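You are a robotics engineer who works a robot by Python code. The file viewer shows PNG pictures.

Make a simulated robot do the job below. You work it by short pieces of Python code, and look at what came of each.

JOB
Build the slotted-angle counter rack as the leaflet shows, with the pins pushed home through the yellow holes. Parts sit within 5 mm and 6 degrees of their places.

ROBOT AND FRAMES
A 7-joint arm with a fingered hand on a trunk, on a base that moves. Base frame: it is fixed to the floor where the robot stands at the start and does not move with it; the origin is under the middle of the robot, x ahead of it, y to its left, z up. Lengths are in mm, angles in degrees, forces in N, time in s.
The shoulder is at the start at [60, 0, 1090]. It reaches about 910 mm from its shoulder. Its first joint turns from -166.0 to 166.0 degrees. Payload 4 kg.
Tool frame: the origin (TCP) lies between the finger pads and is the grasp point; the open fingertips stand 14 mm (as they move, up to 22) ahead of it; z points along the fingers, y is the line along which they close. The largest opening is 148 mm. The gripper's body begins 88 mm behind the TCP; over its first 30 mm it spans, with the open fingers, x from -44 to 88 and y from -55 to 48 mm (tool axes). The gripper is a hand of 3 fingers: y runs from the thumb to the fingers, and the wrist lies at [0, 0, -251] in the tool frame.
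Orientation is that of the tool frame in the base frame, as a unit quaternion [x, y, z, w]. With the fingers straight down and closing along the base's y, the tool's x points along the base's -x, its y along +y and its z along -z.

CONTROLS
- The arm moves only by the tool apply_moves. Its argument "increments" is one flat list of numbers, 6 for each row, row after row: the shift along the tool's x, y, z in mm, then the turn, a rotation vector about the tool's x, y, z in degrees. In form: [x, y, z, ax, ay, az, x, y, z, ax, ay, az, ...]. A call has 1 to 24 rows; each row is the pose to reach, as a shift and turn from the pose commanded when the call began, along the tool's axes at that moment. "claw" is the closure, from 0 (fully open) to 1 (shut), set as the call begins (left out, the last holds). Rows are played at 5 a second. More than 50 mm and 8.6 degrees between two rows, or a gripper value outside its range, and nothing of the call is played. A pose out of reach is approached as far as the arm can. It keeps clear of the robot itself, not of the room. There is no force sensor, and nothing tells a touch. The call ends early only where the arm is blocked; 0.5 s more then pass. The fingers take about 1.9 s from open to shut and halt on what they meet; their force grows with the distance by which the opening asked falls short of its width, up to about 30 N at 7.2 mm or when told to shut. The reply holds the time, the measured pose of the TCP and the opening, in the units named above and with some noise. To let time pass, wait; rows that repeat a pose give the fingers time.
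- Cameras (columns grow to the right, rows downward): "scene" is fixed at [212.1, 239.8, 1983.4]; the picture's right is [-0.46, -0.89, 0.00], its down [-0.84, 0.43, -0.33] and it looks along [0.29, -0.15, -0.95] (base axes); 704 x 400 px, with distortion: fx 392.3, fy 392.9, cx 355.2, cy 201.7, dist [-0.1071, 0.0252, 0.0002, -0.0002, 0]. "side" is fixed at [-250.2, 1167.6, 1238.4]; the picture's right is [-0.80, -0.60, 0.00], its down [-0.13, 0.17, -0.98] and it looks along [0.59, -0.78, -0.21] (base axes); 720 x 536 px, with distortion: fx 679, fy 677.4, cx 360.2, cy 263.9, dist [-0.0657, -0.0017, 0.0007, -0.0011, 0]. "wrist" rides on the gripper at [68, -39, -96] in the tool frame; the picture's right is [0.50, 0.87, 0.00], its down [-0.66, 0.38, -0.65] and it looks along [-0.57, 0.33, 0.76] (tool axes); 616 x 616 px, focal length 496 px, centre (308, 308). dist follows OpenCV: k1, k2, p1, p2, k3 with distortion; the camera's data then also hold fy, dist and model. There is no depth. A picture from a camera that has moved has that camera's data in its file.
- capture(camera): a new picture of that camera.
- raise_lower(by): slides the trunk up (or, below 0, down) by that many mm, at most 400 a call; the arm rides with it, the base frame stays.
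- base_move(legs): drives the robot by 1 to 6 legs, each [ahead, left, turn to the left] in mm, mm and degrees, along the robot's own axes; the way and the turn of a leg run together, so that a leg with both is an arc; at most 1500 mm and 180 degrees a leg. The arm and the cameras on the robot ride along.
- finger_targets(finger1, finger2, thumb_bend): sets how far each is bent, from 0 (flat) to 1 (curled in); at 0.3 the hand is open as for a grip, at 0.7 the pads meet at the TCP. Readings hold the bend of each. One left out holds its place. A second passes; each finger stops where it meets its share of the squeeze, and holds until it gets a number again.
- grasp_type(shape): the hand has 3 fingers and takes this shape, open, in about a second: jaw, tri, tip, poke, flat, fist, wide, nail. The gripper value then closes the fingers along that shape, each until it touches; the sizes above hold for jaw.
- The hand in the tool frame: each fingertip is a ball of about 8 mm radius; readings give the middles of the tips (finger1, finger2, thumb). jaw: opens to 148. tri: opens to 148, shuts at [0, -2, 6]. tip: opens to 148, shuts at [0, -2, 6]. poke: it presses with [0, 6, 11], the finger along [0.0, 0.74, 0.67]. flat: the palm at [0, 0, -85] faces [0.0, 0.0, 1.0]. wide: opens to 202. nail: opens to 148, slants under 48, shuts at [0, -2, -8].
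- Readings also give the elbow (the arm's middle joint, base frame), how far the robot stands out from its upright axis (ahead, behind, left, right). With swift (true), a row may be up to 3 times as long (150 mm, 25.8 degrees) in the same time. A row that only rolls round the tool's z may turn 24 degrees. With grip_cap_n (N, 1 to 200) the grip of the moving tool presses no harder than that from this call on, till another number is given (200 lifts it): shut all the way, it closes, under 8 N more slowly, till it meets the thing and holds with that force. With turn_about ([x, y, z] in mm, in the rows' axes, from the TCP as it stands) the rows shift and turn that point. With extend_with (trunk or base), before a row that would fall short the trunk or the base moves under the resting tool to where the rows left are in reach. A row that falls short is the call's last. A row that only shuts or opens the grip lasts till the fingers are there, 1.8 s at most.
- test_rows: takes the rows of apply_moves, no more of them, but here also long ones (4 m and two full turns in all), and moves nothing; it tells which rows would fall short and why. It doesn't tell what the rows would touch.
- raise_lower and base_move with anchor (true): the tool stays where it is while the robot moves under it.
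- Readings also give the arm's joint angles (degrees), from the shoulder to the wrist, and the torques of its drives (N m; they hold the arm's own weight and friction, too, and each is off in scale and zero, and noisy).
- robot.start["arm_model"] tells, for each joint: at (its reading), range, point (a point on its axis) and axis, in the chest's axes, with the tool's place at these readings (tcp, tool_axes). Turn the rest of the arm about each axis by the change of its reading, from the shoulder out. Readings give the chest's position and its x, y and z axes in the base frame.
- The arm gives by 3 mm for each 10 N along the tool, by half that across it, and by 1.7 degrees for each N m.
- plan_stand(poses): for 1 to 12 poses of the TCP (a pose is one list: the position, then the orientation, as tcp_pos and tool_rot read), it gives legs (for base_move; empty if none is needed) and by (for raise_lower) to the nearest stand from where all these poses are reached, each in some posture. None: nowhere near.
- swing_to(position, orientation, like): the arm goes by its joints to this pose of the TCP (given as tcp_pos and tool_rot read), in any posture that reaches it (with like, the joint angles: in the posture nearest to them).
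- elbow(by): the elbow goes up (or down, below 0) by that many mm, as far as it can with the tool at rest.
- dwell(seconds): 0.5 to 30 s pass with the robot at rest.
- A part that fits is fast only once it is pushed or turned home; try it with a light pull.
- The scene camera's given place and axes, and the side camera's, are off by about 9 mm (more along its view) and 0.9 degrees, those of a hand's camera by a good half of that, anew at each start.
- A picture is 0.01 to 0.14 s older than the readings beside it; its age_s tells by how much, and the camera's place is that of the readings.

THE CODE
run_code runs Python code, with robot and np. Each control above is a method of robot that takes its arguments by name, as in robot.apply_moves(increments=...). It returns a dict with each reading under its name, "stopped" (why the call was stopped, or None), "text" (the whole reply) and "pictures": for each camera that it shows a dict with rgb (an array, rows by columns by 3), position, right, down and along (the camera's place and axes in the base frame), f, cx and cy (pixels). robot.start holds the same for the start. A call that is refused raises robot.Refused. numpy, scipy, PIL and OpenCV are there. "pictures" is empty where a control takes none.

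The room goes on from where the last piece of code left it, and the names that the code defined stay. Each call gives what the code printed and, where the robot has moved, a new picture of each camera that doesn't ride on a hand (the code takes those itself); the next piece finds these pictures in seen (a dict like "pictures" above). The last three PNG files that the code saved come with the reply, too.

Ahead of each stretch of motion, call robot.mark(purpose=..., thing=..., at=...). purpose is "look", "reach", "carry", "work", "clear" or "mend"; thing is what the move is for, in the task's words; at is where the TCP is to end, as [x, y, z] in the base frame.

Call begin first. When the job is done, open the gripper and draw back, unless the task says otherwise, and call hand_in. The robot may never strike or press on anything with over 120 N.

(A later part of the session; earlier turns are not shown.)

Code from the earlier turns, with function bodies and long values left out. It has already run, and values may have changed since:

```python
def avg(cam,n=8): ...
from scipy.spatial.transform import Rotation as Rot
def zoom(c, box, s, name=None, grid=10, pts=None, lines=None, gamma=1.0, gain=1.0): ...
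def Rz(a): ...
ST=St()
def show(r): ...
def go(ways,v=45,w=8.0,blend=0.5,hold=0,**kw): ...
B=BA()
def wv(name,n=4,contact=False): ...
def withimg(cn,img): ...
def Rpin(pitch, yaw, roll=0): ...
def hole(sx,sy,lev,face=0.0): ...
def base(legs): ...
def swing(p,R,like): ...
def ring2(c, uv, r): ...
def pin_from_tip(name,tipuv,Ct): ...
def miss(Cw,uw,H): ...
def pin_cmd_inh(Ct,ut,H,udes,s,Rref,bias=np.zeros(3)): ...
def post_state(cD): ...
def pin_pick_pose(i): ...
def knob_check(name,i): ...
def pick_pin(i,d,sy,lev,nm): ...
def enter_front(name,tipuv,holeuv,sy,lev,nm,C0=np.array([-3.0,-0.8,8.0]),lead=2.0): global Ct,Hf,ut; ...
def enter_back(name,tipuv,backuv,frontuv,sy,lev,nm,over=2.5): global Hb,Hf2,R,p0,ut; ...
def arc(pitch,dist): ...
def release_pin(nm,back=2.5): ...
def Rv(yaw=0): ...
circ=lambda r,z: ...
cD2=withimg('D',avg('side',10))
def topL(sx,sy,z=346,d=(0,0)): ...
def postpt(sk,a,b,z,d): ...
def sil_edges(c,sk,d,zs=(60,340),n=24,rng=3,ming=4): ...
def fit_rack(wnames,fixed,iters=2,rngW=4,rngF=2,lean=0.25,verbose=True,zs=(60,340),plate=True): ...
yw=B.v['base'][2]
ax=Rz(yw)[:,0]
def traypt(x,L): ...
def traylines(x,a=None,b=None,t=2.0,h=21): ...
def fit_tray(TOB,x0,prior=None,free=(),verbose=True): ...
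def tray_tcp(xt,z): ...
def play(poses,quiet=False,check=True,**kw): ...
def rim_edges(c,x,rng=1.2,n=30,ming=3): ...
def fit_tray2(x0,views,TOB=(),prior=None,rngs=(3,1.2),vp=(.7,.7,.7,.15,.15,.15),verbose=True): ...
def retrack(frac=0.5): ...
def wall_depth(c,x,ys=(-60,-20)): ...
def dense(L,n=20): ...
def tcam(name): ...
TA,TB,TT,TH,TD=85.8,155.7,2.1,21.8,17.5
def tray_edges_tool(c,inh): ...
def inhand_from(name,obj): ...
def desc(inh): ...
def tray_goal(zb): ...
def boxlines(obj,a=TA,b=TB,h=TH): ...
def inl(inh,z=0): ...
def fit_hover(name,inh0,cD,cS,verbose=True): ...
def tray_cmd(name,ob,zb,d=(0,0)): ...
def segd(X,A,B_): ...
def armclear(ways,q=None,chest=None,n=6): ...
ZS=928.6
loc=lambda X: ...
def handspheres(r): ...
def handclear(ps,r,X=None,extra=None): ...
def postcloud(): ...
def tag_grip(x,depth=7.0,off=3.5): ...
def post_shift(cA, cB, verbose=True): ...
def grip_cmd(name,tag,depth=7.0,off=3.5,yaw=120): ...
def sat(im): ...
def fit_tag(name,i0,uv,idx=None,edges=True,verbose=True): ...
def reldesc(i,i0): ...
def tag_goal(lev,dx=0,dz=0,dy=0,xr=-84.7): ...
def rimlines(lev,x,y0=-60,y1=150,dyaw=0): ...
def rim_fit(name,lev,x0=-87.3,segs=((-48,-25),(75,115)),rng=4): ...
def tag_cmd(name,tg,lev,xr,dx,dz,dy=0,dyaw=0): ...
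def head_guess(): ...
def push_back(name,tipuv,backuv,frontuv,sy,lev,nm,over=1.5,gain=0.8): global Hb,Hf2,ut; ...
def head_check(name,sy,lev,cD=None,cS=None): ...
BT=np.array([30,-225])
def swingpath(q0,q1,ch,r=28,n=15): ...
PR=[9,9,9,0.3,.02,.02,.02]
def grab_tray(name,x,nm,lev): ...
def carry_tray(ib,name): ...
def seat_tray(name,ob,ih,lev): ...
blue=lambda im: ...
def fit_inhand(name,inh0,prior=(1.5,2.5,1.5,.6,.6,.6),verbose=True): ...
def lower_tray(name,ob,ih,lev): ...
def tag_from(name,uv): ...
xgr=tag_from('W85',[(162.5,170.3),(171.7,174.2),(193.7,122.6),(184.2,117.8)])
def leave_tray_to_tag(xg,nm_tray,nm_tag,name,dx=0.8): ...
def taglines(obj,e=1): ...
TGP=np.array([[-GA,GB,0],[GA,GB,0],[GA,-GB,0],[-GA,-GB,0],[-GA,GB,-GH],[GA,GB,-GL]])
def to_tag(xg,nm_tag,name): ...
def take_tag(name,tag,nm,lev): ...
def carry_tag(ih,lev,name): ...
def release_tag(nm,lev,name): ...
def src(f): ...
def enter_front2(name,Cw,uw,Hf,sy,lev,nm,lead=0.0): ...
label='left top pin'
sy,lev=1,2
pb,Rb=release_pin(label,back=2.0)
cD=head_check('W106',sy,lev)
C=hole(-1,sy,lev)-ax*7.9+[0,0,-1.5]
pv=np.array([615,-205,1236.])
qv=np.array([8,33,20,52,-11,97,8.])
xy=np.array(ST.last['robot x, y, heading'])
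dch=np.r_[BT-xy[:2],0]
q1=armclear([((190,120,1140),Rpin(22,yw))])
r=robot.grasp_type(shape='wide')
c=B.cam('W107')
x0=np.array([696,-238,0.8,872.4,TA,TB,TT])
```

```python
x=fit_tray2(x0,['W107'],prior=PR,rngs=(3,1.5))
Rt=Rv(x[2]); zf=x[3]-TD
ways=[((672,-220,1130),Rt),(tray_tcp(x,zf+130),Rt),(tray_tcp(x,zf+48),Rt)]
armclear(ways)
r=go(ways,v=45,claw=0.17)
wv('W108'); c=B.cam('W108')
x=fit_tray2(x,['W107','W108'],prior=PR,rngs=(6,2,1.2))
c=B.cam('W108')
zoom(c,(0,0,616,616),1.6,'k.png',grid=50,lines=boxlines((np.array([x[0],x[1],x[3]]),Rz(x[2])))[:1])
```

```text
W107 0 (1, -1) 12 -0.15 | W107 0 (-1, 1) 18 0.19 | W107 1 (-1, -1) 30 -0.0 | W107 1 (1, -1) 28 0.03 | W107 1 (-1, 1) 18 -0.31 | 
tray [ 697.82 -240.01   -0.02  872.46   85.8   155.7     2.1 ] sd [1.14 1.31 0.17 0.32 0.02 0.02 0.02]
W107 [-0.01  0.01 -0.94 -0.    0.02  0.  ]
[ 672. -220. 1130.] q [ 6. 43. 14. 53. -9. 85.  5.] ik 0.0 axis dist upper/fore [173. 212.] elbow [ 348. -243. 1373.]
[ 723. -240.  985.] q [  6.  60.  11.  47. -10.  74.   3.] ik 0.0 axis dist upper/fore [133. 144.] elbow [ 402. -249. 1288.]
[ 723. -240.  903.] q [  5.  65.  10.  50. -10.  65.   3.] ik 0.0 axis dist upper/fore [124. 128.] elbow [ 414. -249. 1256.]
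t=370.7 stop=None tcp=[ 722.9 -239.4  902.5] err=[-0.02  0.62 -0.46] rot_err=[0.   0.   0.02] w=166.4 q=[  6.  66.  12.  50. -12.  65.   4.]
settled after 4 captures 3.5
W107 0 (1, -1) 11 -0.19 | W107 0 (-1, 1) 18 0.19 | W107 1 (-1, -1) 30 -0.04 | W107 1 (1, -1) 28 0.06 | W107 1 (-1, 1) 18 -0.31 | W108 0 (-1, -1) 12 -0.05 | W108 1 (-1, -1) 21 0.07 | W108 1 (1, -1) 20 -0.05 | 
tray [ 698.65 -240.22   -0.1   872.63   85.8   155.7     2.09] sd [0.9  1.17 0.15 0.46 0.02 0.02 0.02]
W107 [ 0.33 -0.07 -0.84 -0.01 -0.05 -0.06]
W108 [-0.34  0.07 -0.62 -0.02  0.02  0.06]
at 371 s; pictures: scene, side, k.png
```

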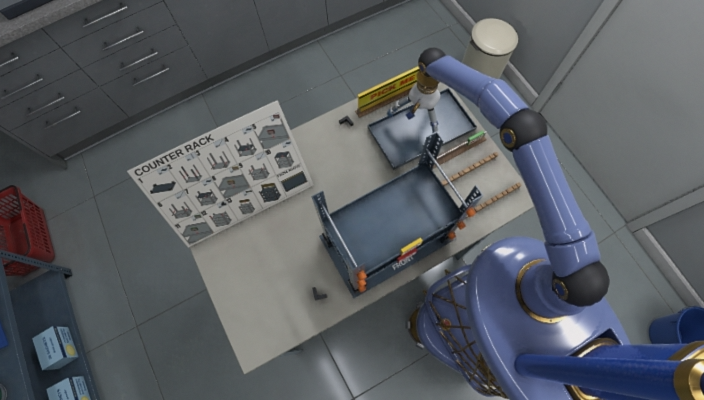

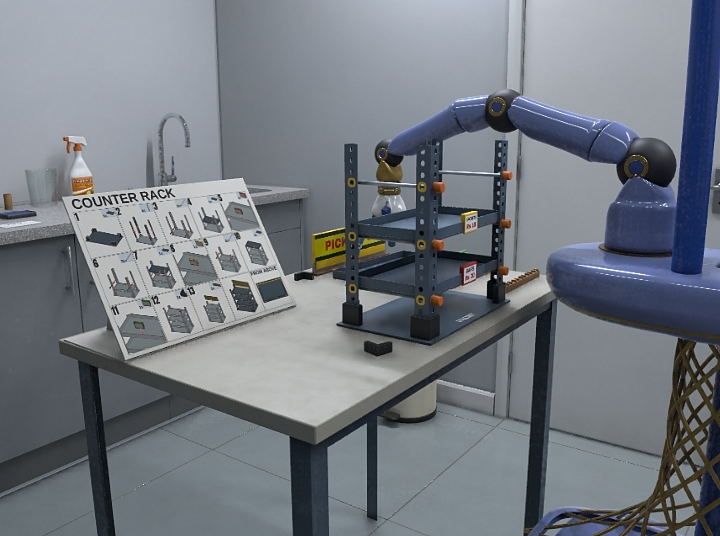

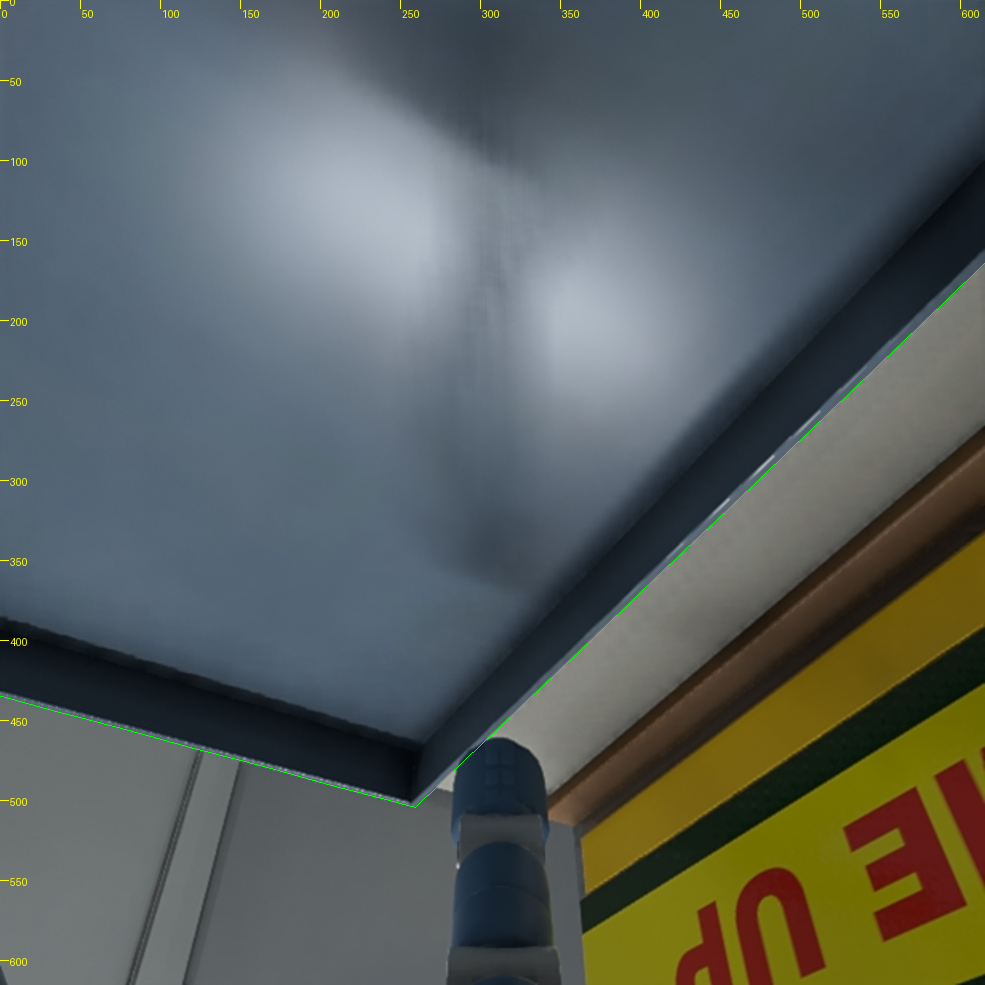

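```python
x[3]=872.5
label='third tray'; lev=2
ib=grab_tray('W108',x,label,lev)
zoom(tcam('W108l'),(0,250,616,616),2.0,'a.png',grid=50,gamma=0.7,lines=inl(ib))
```

```text
t=371.9 stop=None tcp=[ 724.9 -239.8  866.4] err=[1.15 0.47 0.4 ] rot_err=[0.  0.  0.1] w=166.4 q=[  6.  69.  12.  49. -12.  63.   4.]
t=372.6 stop=None tcp=[ 725.  -239.4  862.2] err=[1.25 0.87 1.  ] rot_err=[0.  0.  0.1] w=174.8 q=[  6.  70.  11.  49. -12.  62.   4.]
[[84.4, 48.0, -2.5], [-82.9, 48.2, -2.9], [0.1, -96.3, -2.6]]
t=373.9 stop=None tcp=[ 724.6 -238.6  857.9] err=[ 0.85  1.67 -0.6 ] rot_err=[0.08 0.08 0.1 ] w=196.8 q=[  6.  70.  11.  48. -12.  62.   4.]
[[94.1, 51.8, -8.8], [-95.2, 51.3, -9.2], [-0.8, -100.9, -8.0]]
settled after 2 captures 2.5
t=375.2 stop=None tcp=[ 724.1 -238.6  873.1] err=[ 0.35  1.67 -1.9 ] rot_err=[ 0.08 -0.24  0.18] w=198.9 q=[  6.  68.  11.  50. -12.  63.   4.]
[[95.9, 51.2, -9.9], [-96.0, 51.4, -10.7], [-0.6, -100.6, -8.5]]
settled after 3 captures 2.3
edge 15 mean 0.0 max 0.11
edge 13 mean 0.0 max 0.15
edge 3 mean -0.03 max 0.03
sd [0.95 0.78 0.52 0.11 0.19 0.24]
(array([ -0.8 , -25.54, -14.28]), array([-0.04, -0.04,  0.05])) (array([ -0.33, -24.22, -14.28]), array([-0.22,  0.04, -0.14])) (array([ -0.36, -23.56, -14.76]), array([-0.79,  0.06, -0.02]))
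at 375 s; pictures: scene, side, a.png
```

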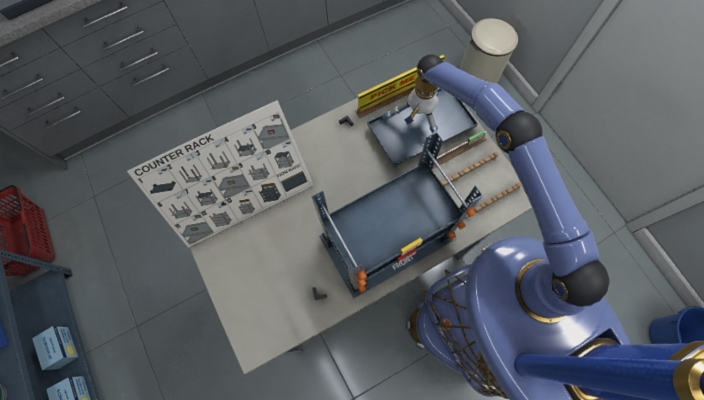

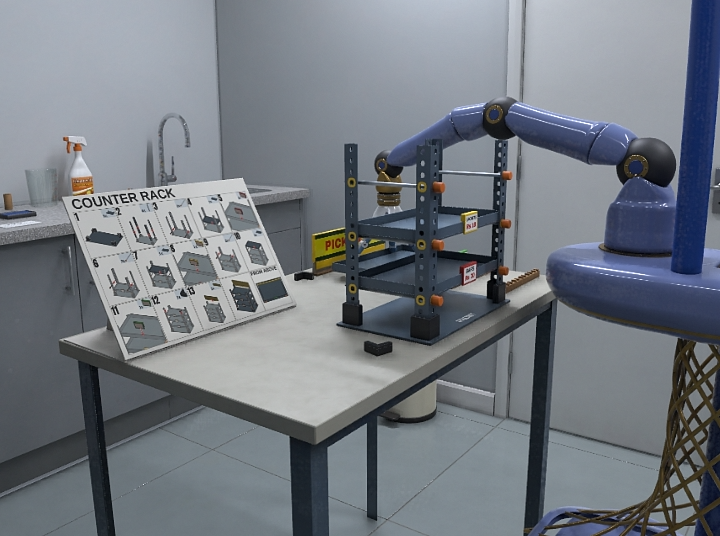

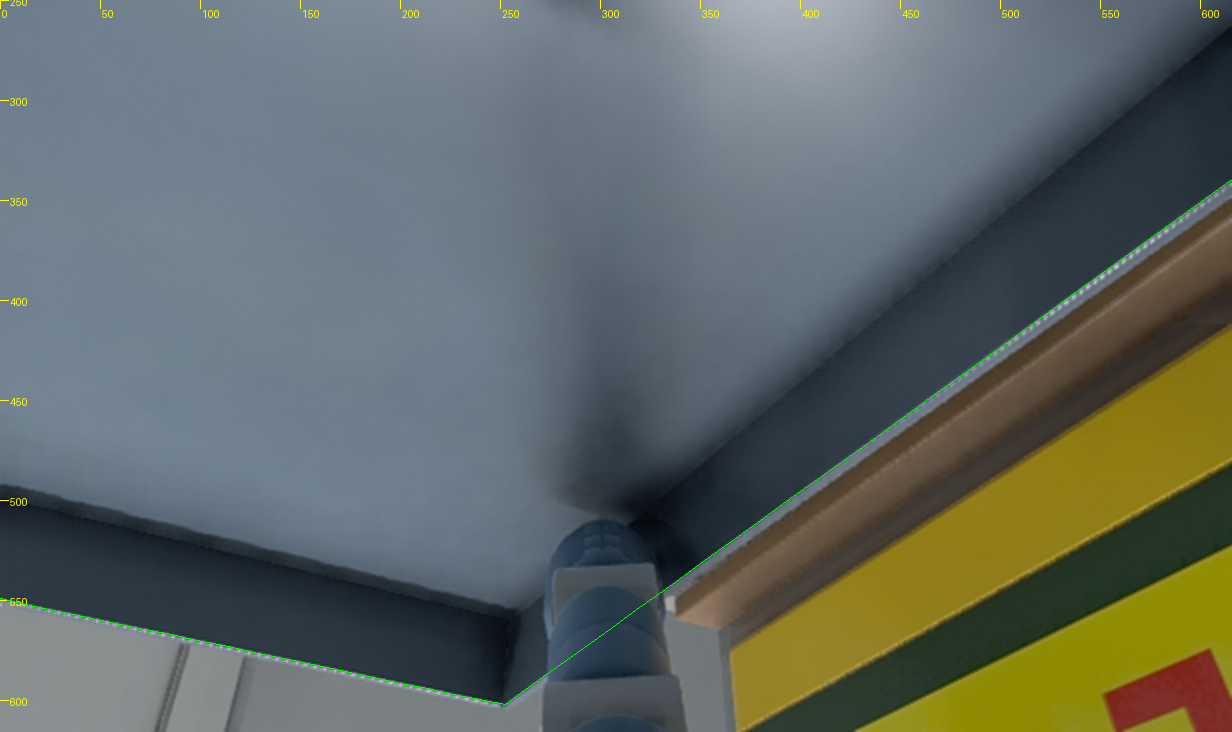

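```python
ob,ih=carry_tray(ib,'W109')
```

```text
t=379.9 stop=None tcp=[ 450.2   39.4 1210.6] err=[-0.68  0.33 -0.7 ] rot_err=[-0.08 -0.33 -0.32] w=198.9 q=[-14.  17.  28.  82.  -7.  85.  41.]
[[96.2, 55.3, -11.2], [-95.1, 54.2, -10.9], [0.5, -96.0, -8.0]]
settled after 2 captures 2.5
D [ 86. 156.  -4.] 4 -0.11 | D [ -86. -156.   -4.] 4 0.07 | D [-86. 156.  -4.] 4 0.07 | D [ 76. 156. -22.] 10 0.08 | D [-86. 106. -22.] 12 -0.16 | S [ 86. 150.   0.] 6 -0.29 | S [  84. -154.    0.] 10 -0.15 | 
sd [0.48 0.73 0.46 0.17 0.21 0.1 ] tool delta [-0.78  0.19 -0.67 -0.02 -0.08 -0.06]
tray rel. rack: xy [-0.69  0.94  7.15] rot [-0.07 -0.51 -0.22] in hand (array([  0.2 , -18.93, -14.86]), array([-2.05,  0.05, -0.02]))
bottom corners rel. nominal [[-1.1, 1.2, 6.6], [0.1, 1.2, 6.2], [-1.1, 0.6, 8.1], [0.1, 0.6, 7.7]]
at 380 s; pictures: scene, side, a.png, b.png, c.png
```

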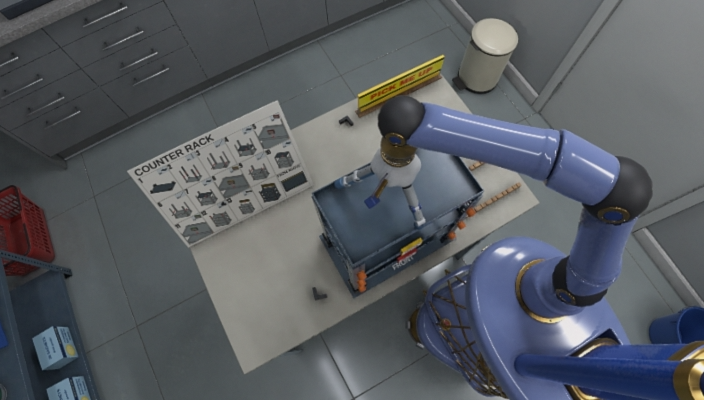

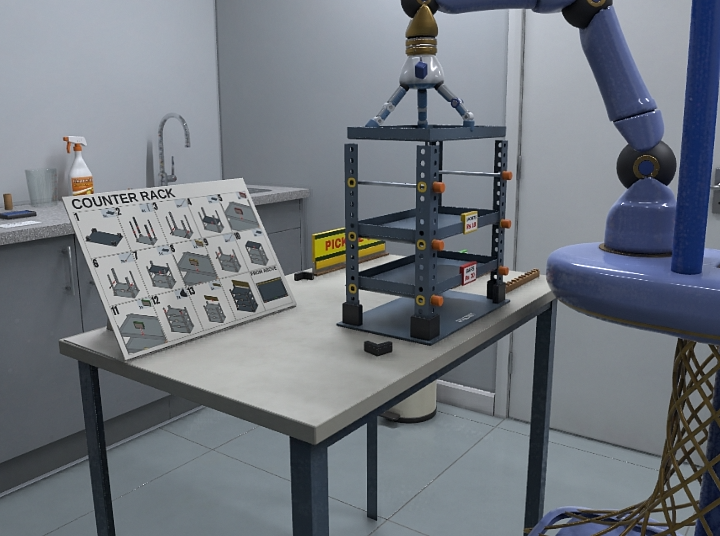

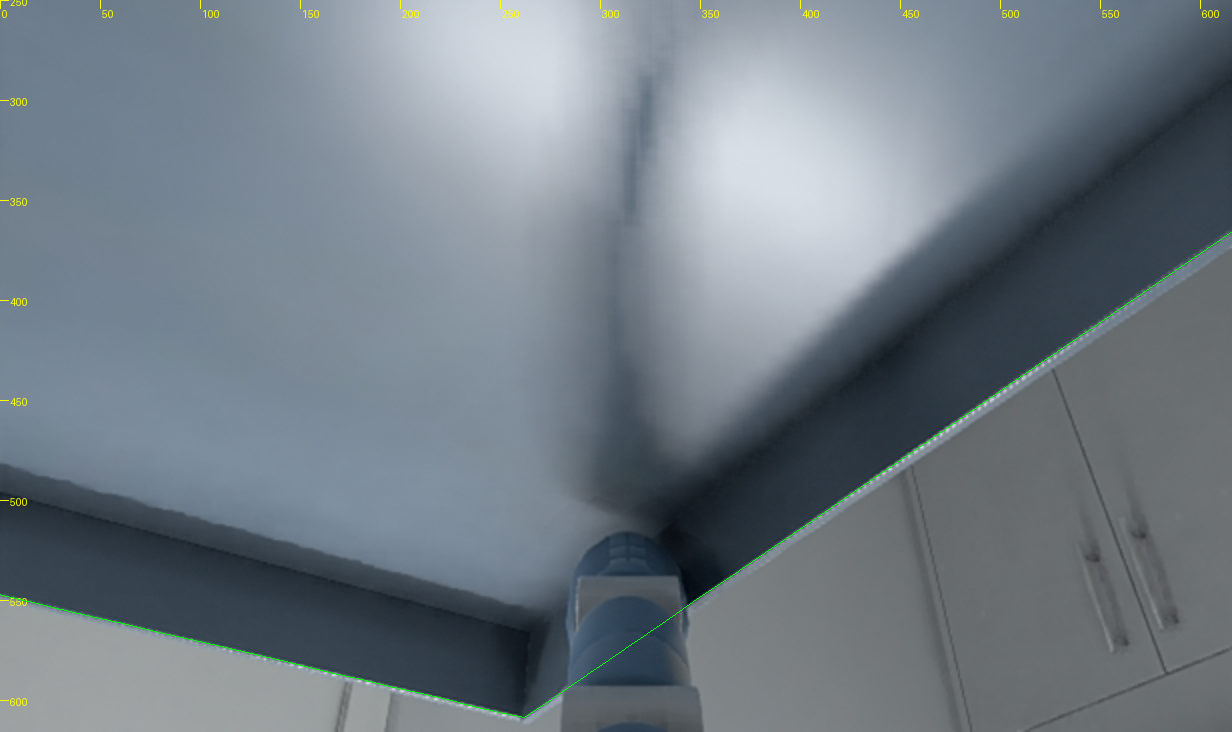

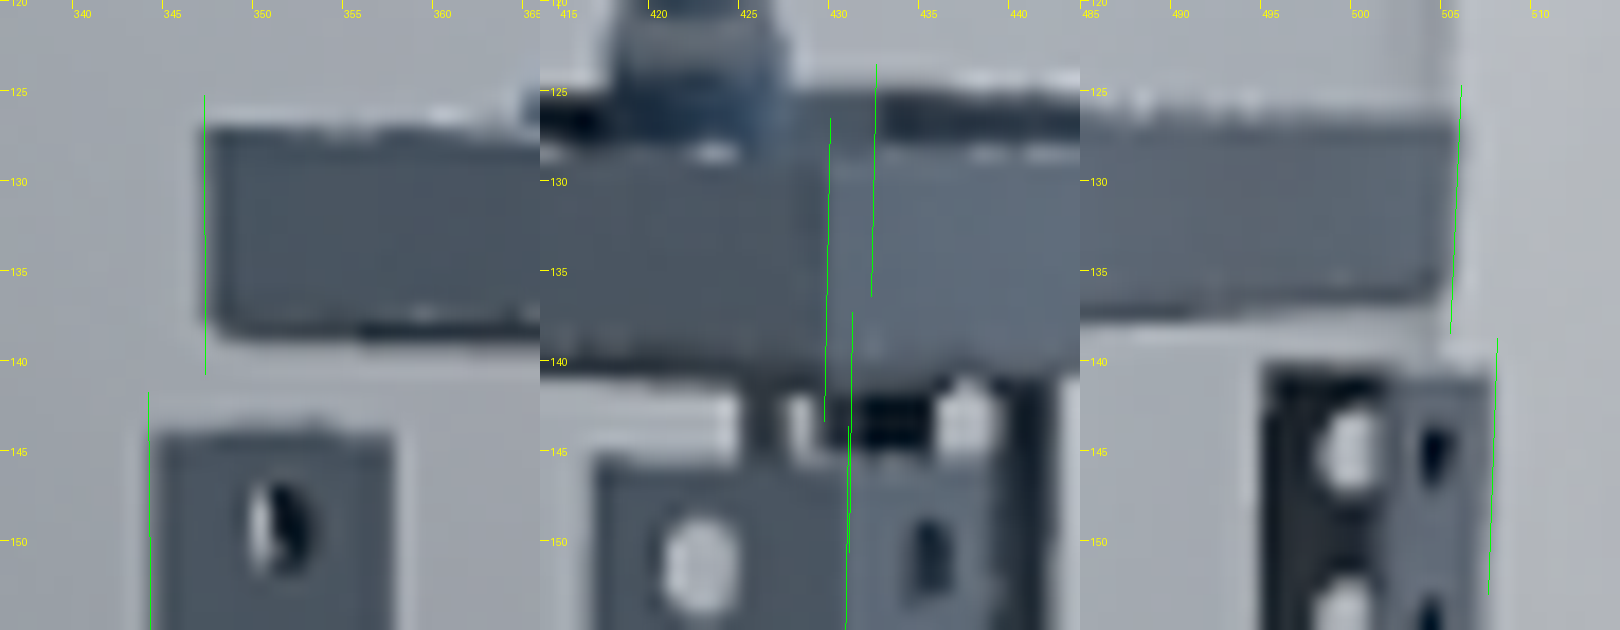

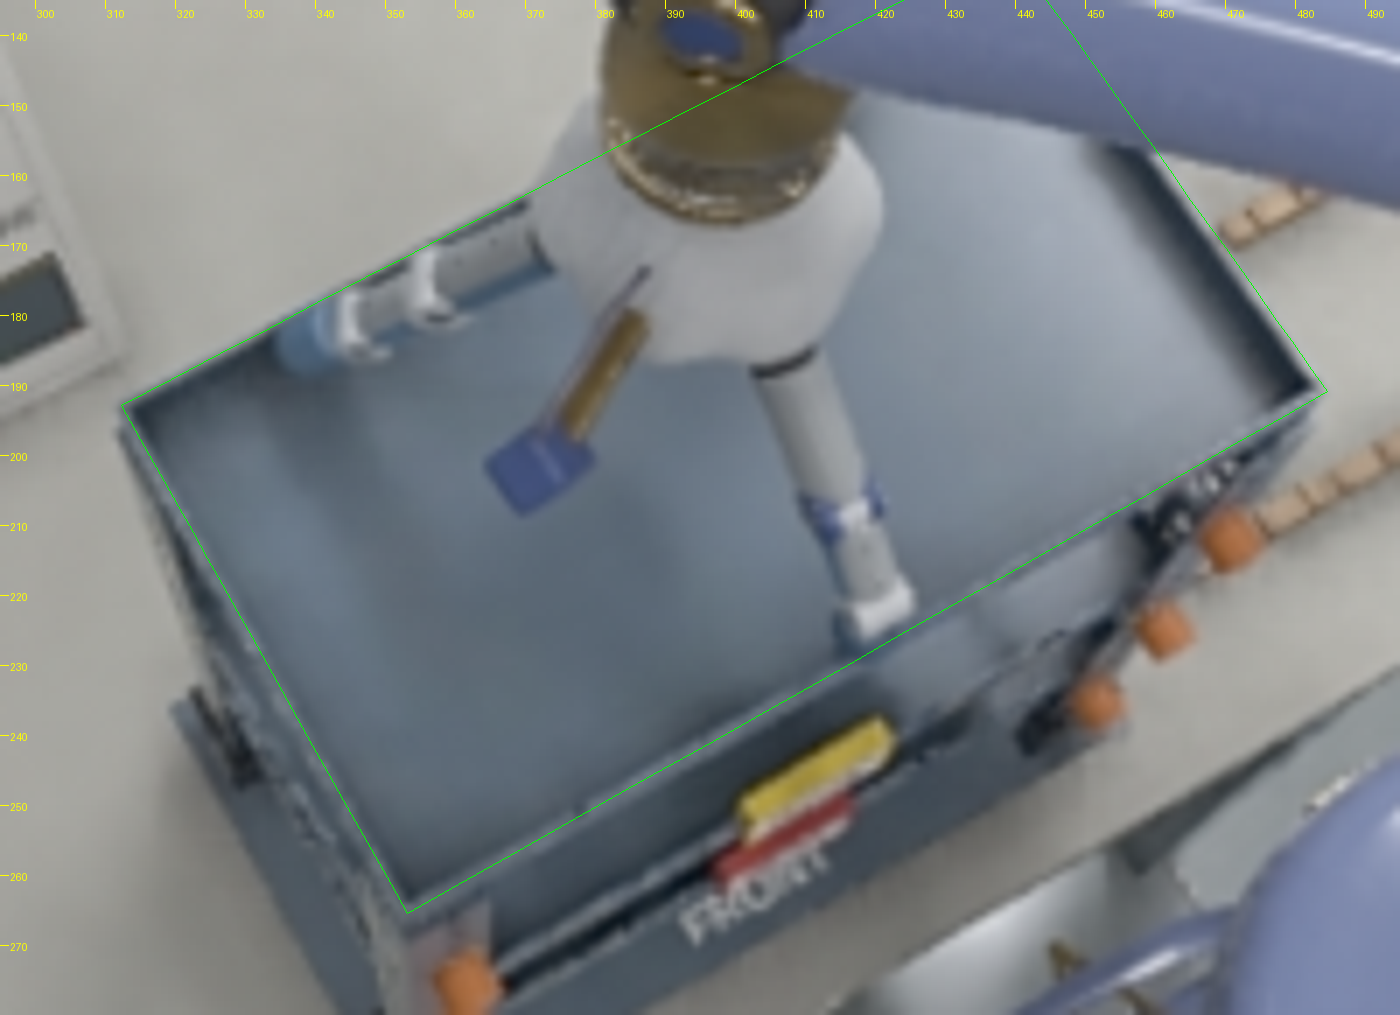

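```python
i3=seat_tray('W109',ob,ih,lev)
cD=withimg('D',avg('side',6))
zoom(cD,(330,125,530,215),7,'b.png',gamma=0.7,lines=boxlines(tray_goal(ZS+200)))
```

```text
t=381.6 stop=None tcp=[ 451.8   40.9 1189.3] err=[ 0.33  2.66 -0.68] rot_err=[-0.06  0.06 -0.14] w=198.9 q=[-14.  18.  28.  84.  -7.  82.  41.]
settled after 11 captures 3.2
(array([  0.2 , -18.93, -14.86]), array([-2.05,  0.05, -0.02])) (array([  0.19, -19.12, -14.8 ]), array([-2.04,  0.05,  0.  ]))
t=383.6 stop=None tcp=[ 453.2   39.2 1136.1] err=[0.53 0.92 1.72] rot_err=[-0.14 -0.02 -0.14] w=198.9 q=[-12.  20.  30.  92.  -9.  73.  42.]
[[96.2, 55.3, -11.2], [-95.1, 54.2, -10.9], [-0.1, -96.6, -7.8]]
settled after 9 captures 1.2
(array([  0.16, -19.27, -14.82]), array([-1.92,  0.07,  0.  ])) bottom z 1129.8710479120423
at 384 s; pictures: scene, side, b.png
```

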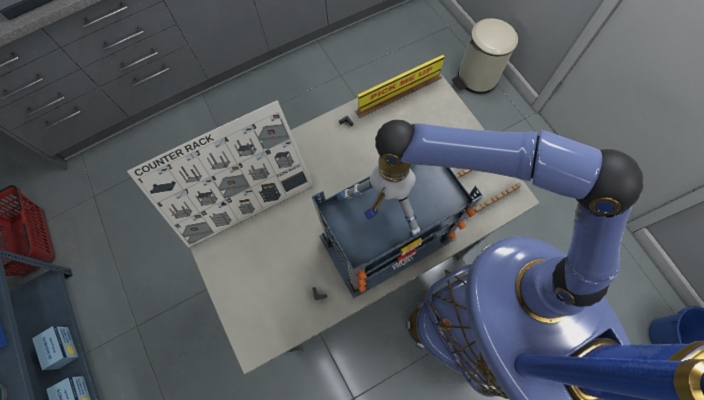

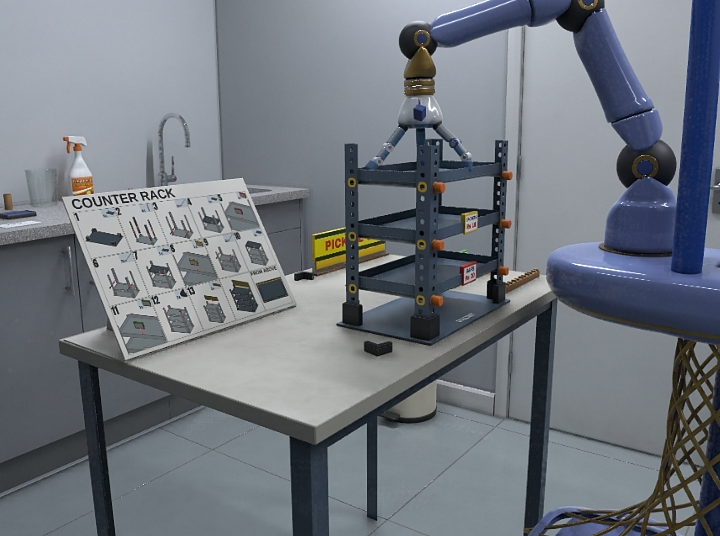

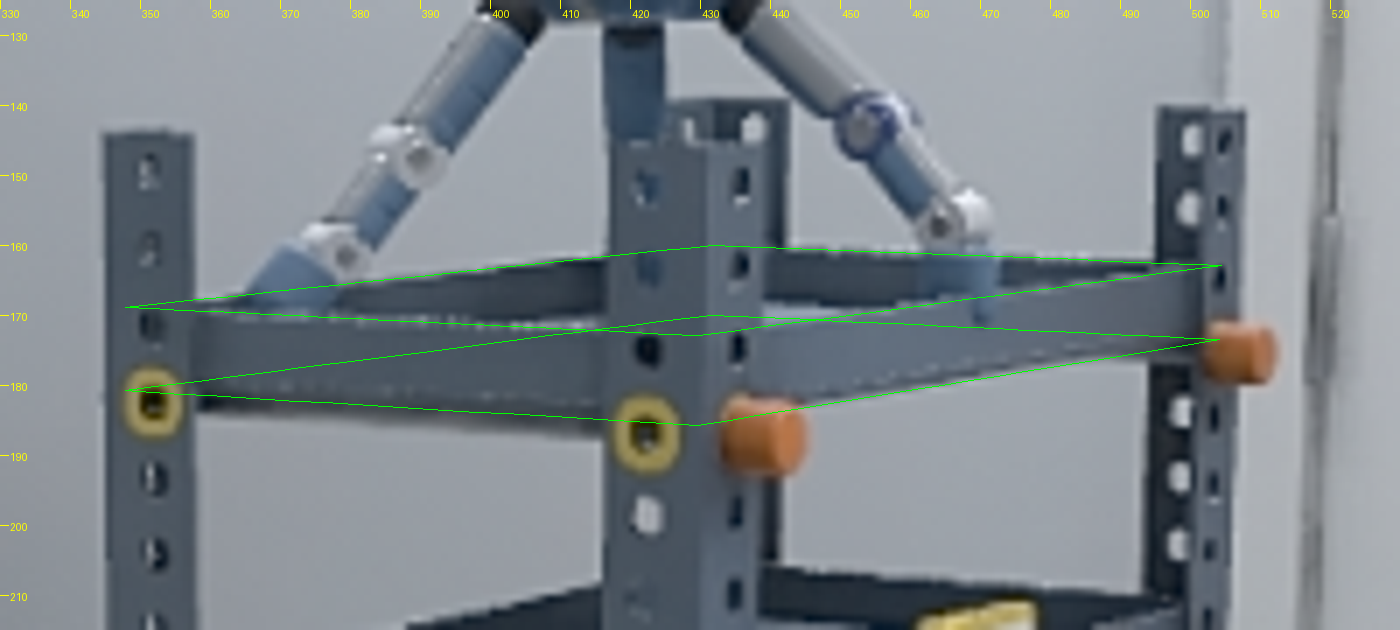

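```python
p0,R0=ST.p.copy(),ST.R.copy()
robot.mark(purpose='clear',thing=label,at=list(np.round(p0+[0,0,80])))
r=play([(p0+[0.8,0,z],R0) for z in(1.5,5,11,22)],claw=0.15); print(r['fingertips'])
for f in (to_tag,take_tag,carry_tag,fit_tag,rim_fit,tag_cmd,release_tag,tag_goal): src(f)
print(xgr,TGP)
cD=withimg('D',avg('side',6))
zoom(cD,(330,125,530,215),7,'b.png',gamma=0.7,lines=boxlines(tray_goal(ZS+200)))
```

```text
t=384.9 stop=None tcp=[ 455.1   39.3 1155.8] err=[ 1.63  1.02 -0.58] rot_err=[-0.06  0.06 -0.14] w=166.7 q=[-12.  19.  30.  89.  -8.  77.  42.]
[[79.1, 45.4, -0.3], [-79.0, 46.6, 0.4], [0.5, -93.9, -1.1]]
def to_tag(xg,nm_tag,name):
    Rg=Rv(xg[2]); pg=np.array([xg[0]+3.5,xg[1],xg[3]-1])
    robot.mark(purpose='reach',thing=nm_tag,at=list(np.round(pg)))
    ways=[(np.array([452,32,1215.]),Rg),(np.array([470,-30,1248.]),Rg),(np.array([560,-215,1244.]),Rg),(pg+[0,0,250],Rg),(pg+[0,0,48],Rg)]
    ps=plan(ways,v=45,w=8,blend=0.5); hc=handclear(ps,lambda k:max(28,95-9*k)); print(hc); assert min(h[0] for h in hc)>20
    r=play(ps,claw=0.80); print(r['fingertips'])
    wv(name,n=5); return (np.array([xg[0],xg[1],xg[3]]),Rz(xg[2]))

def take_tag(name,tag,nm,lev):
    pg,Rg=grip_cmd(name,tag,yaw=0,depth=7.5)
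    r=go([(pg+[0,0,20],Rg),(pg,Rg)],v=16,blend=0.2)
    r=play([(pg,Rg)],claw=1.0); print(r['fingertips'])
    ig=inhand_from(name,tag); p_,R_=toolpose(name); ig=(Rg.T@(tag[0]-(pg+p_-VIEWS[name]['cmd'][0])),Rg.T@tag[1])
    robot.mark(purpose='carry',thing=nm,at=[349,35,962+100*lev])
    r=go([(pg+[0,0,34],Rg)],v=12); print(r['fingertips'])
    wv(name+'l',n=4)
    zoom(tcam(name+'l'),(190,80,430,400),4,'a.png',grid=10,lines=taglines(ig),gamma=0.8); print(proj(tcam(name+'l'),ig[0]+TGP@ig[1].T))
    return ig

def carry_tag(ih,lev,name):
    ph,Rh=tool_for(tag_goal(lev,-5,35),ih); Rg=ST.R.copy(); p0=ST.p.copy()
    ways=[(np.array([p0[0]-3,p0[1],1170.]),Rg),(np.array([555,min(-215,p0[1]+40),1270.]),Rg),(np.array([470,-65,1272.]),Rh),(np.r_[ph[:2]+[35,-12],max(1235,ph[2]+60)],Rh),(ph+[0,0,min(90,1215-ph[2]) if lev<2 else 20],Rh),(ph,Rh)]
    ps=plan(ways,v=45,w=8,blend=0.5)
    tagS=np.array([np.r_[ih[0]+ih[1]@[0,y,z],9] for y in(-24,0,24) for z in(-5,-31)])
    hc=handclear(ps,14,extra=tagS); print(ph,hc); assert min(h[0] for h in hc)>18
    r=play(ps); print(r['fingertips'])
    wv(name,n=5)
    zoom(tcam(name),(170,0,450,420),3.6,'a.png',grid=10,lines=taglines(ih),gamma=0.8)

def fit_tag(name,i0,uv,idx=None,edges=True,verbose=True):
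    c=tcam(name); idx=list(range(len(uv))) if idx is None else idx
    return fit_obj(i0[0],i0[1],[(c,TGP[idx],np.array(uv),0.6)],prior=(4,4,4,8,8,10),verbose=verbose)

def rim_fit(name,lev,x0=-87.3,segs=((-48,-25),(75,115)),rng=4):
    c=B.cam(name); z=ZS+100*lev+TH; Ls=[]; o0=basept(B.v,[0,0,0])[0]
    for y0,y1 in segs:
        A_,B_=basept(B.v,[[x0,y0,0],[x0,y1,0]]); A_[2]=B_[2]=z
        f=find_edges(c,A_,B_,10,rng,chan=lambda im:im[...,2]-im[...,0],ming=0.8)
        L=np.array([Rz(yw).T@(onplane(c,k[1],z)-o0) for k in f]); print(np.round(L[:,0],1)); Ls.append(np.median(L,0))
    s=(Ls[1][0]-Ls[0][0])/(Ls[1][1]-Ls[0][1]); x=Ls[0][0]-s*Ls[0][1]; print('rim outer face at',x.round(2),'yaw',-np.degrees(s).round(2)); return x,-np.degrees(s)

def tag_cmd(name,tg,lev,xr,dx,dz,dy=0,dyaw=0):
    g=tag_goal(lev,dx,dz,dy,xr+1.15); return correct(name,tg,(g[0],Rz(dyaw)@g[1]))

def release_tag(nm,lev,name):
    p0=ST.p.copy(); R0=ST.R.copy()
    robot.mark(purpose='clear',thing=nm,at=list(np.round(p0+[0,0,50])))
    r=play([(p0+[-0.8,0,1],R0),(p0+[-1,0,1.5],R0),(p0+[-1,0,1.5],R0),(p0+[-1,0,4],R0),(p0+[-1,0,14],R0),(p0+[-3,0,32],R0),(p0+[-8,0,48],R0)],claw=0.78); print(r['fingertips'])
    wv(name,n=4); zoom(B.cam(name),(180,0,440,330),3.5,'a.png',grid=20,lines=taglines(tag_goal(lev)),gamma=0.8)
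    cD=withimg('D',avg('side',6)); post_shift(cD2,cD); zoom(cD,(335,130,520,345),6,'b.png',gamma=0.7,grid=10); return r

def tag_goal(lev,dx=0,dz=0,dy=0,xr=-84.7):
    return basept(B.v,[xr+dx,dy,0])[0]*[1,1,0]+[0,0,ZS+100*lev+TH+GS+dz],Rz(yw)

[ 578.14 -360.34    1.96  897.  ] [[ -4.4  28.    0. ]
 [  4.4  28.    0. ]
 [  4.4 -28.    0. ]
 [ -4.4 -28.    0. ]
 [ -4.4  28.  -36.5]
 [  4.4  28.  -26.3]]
at 385 s; pictures: scene, side, b.png
```

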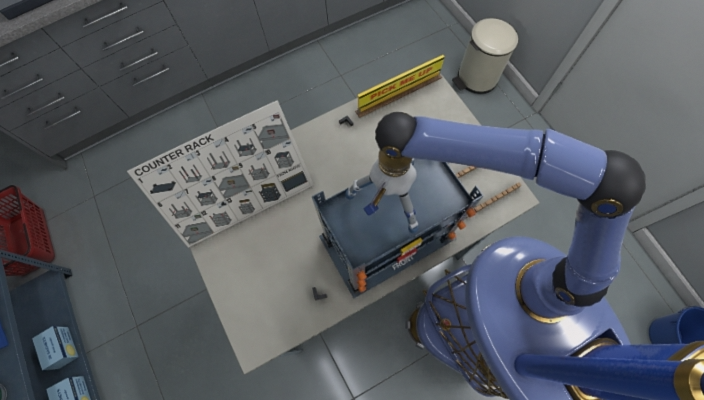

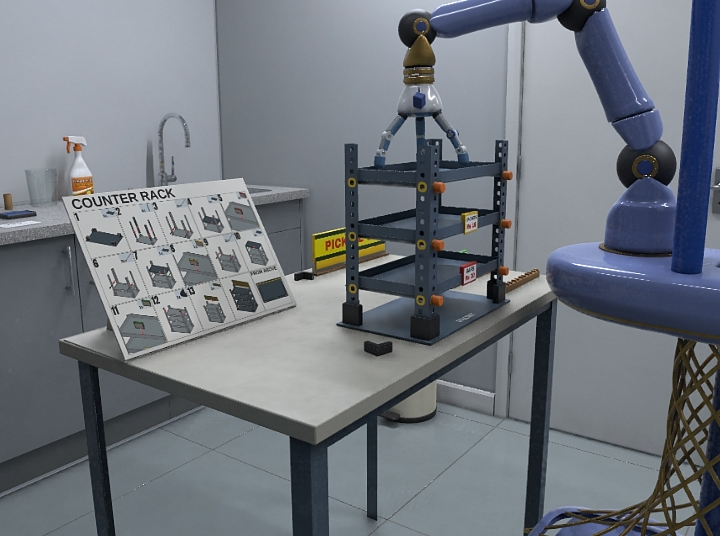

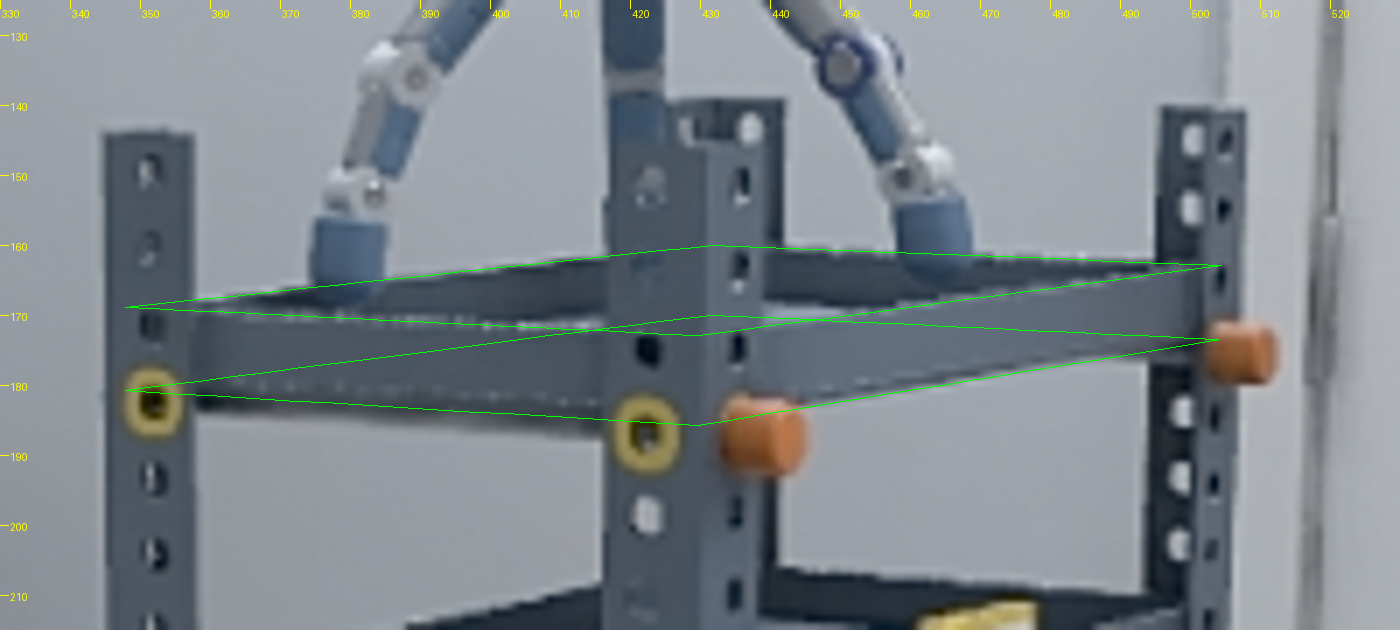

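```python
label='green tag'
tag0=to_tag(xgr,label,'W110')
zoom(B.cam('W110'),(180,0,440,330),3.5,'a.png',grid=20,lines=taglines(tag0),gamma=0.8)
```

```text
[(41, 5), (38, 5), (31, 5), (34, 5), (40, 5), (35, 0), (46, 0), (79, 0), (108, 1), (117, 19), (130, 19), (146, 19), (145, 19), (145, 19), (145, 19), (145, 19), (145, 19)]
t=389.1 stop=None tcp=[ 580.5 -360.3  943.8] err=[-1.14  0.04 -0.2 ] rot_err=[ 0.   -0.16 -0.01] w=40.2 q=[ 24.  40.  12.  93. -10.  48. -10.]
[[23.9, 14.1, 5.9], [-24.6, 14.9, 5.8], [0.1, -27.8, 5.8]]
settled after 4 captures 3.2
at 389 s; pictures: scene, side, a.png
```

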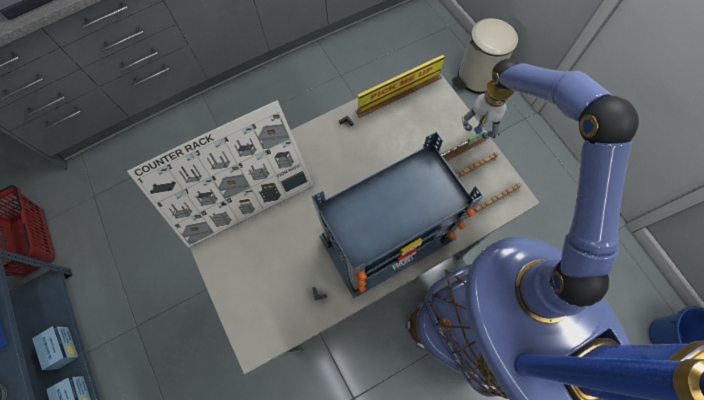

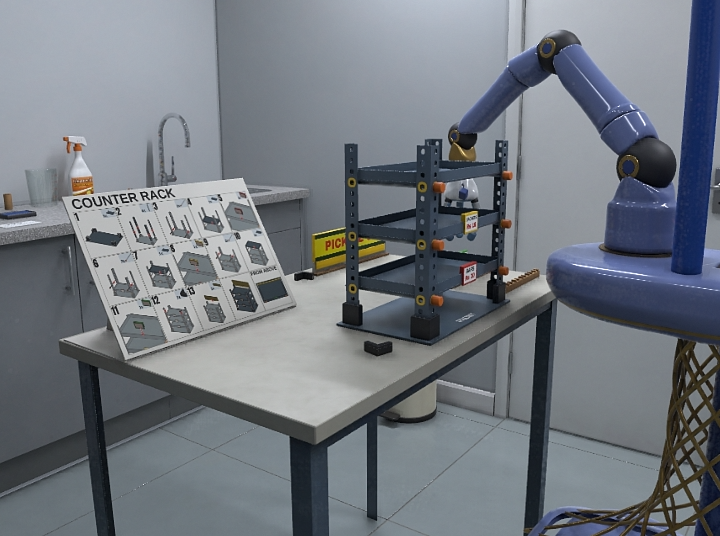

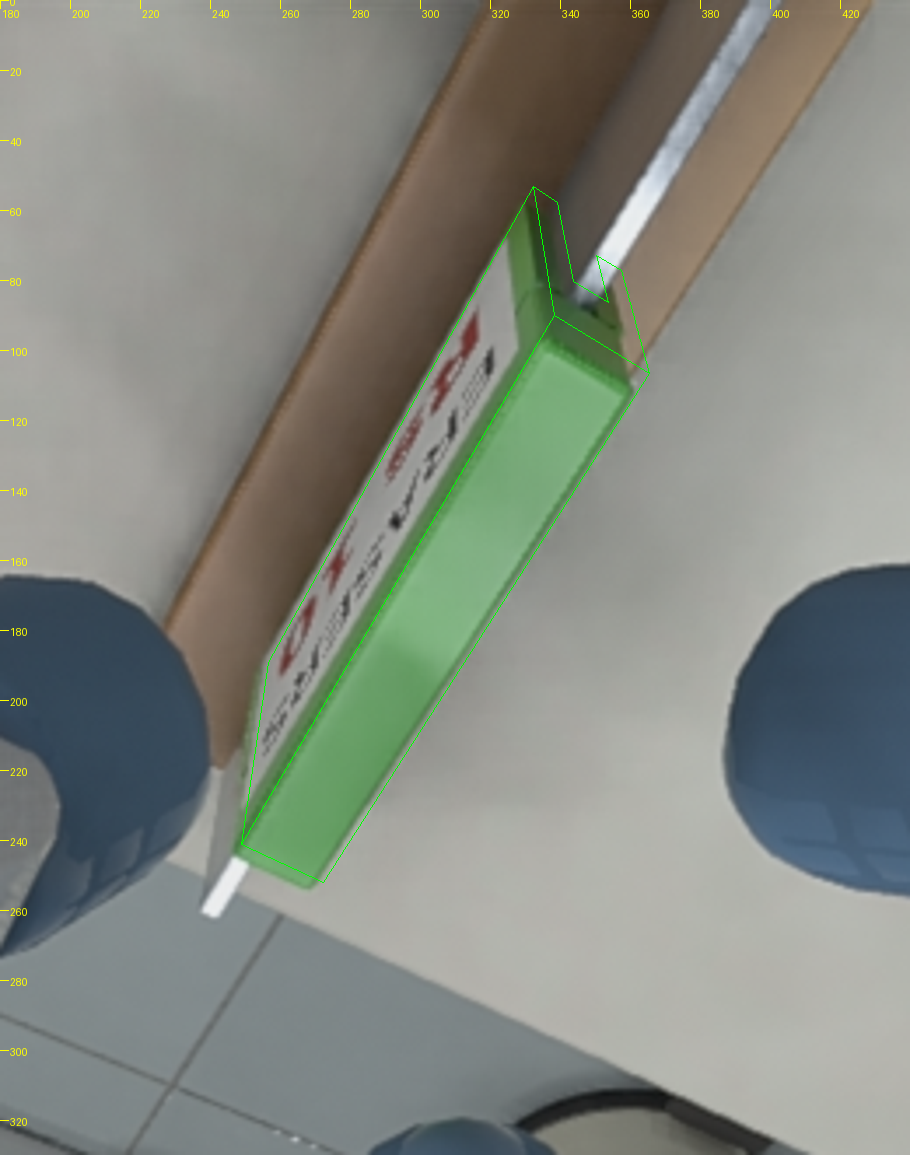

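```python
tag0=(tag0[0]+[0,-1.7,0],tag0[1])
ig=take_tag('W110',tag0,label,lev)
```

```text
t=390.6 stop=None tcp=[ 581.8 -361.4  895.6] err=[-0.4   0.54  0.  ] rot_err=[ 0.   -0.24  0.14] w=40.2 q=[ 23.  45.  10.  93. -11.  42. -10.]
t=392.3 stop=None tcp=[ 582.2 -361.3  895.8] err=[-0.    0.64  0.2 ] rot_err=[ 0.   -0.24  0.14] w=11.8 q=[ 23.  45.  10.  93. -11.  42. -10.]
[[7.0, 5.3, 6.6], [-12.2, 7.1, 5.8], [-0.5, -16.7, 6.3]]
t=393.5 stop=None tcp=[ 581.9 -361.8  930.4] err=[-0.3   0.14  0.8 ] rot_err=[ 0.09 -0.32 -0.02] w=11.9 q=[ 24.  41.  11.  93. -10.  46. -10.]
[[2.9, 5.6, 4.0], [-6.5, 4.8, 3.6], [0.1, -13.8, 4.8]]
settled after 2 captures 3.2
[[349.09 169.86]
 [385.49 190.11]
 [261.92 355.61]
 [231.68 344.09]
 [339.33 105.02]
 [372.18 138.2 ]]
at 394 s; pictures: scene, side, a.png
```

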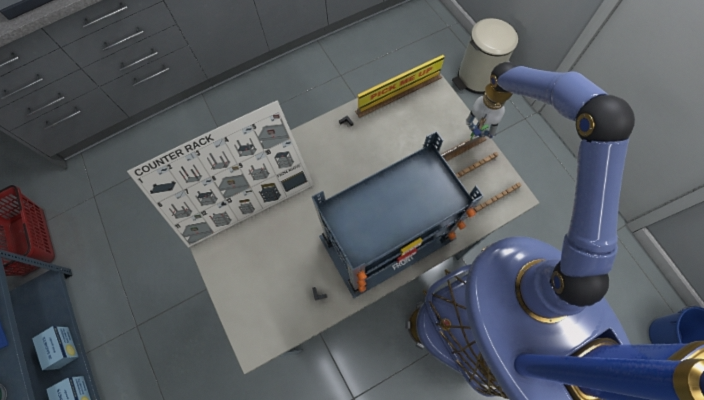

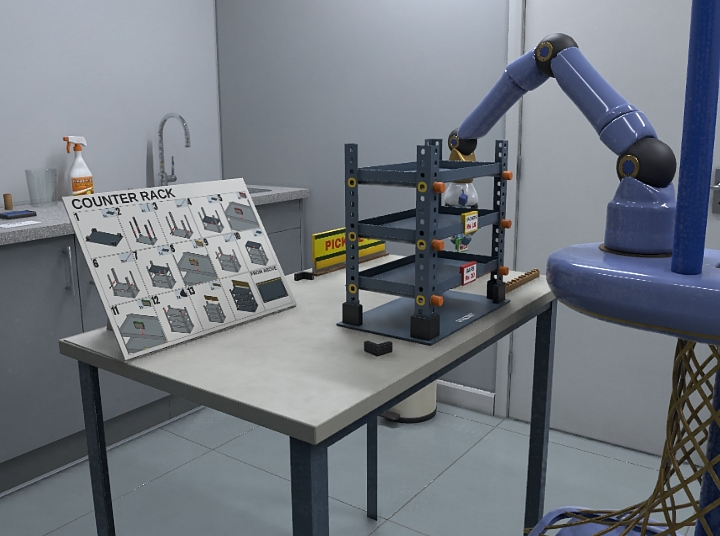

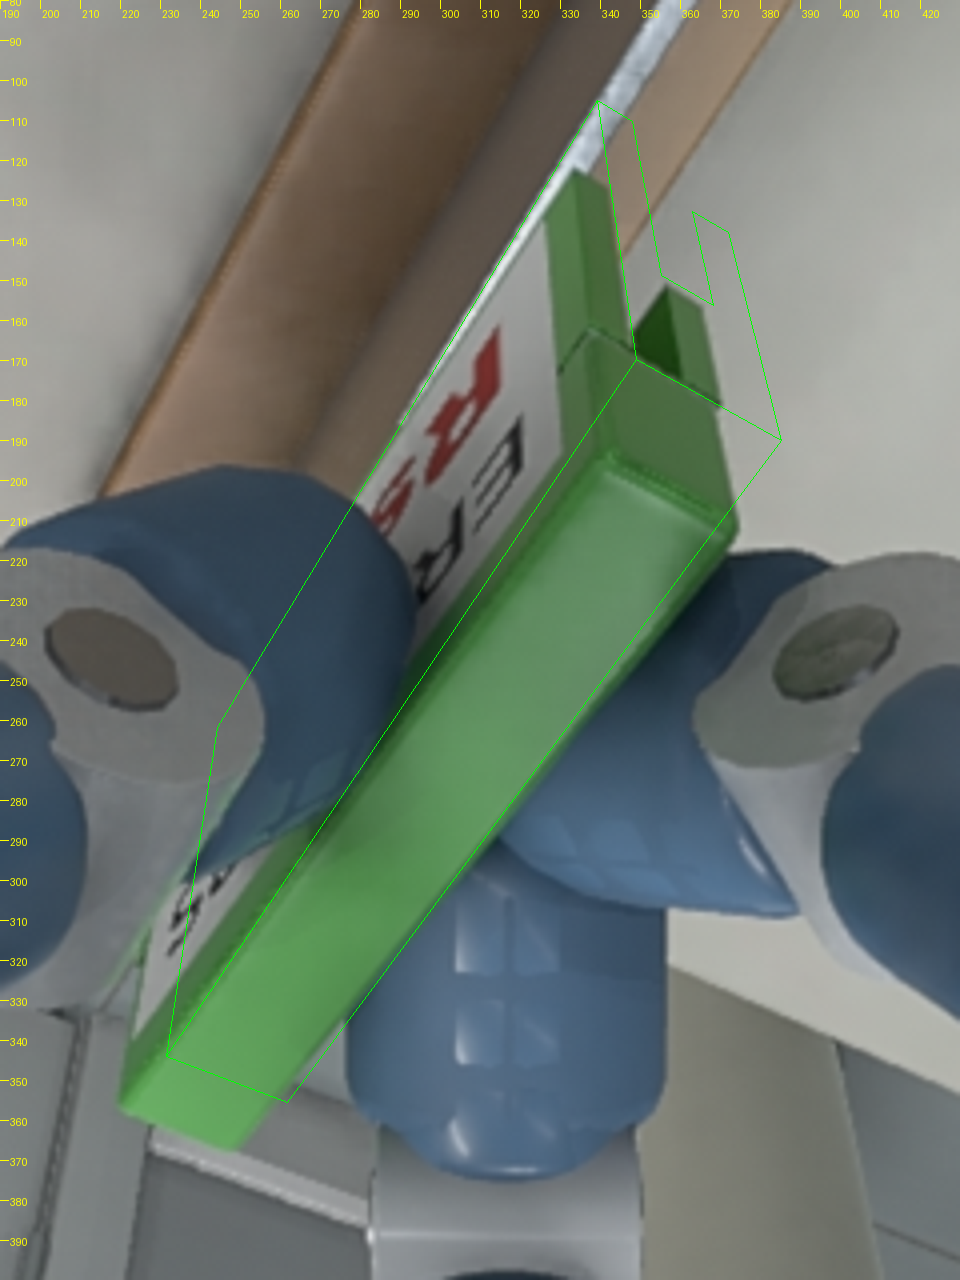

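```python
uv=[(341,193),(375.3,212),(248.5,368.5),(218.5,356.5),(333.5,122),(365.6,156)]
ih=fit_tag('W110l',ig,uv); print(ih[0],Rot.from_matrix(ih[1]@ig[1].T).as_rotvec(degrees=True))
carry_tag(ih,lev,'W111')
```

```text
pts 6 mean [ 0.02 -0.  ] max 0.99
sd [0.17 0.13 0.28 0.31 0.28 0.19]
[-3.93 -4.28 -3.9 ] [-0.15  0.48  2.05]
[ 346.3    39.6  1194.45] [(147, 19), (147, 19), (147, 19), (147, 19), (151, 19), (162, 19), (173, 19), (180, 26), (144, 26), (104, 26), (67, 26), (42, 26), (42, 24), (51, 22), (81, 22), (86, 22), (91, 22), (97, 22), (85, 3)]
t=397.8 stop=None tcp=[ 347.4   40.2 1194.3] err=[ 1.1   0.6  -0.15] rot_err=[ 0.   -0.22 -0.05] w=11.8 q=[-14.   2.  33. 102.  -1.  77.  44.]
[[2.9, 5.6, 4.0], [-6.5, 4.8, 3.6], [-0.1, -13.2, 4.2]]
settled after 5 captures 2.3
at 398 s; pictures: scene, side, a.png
```

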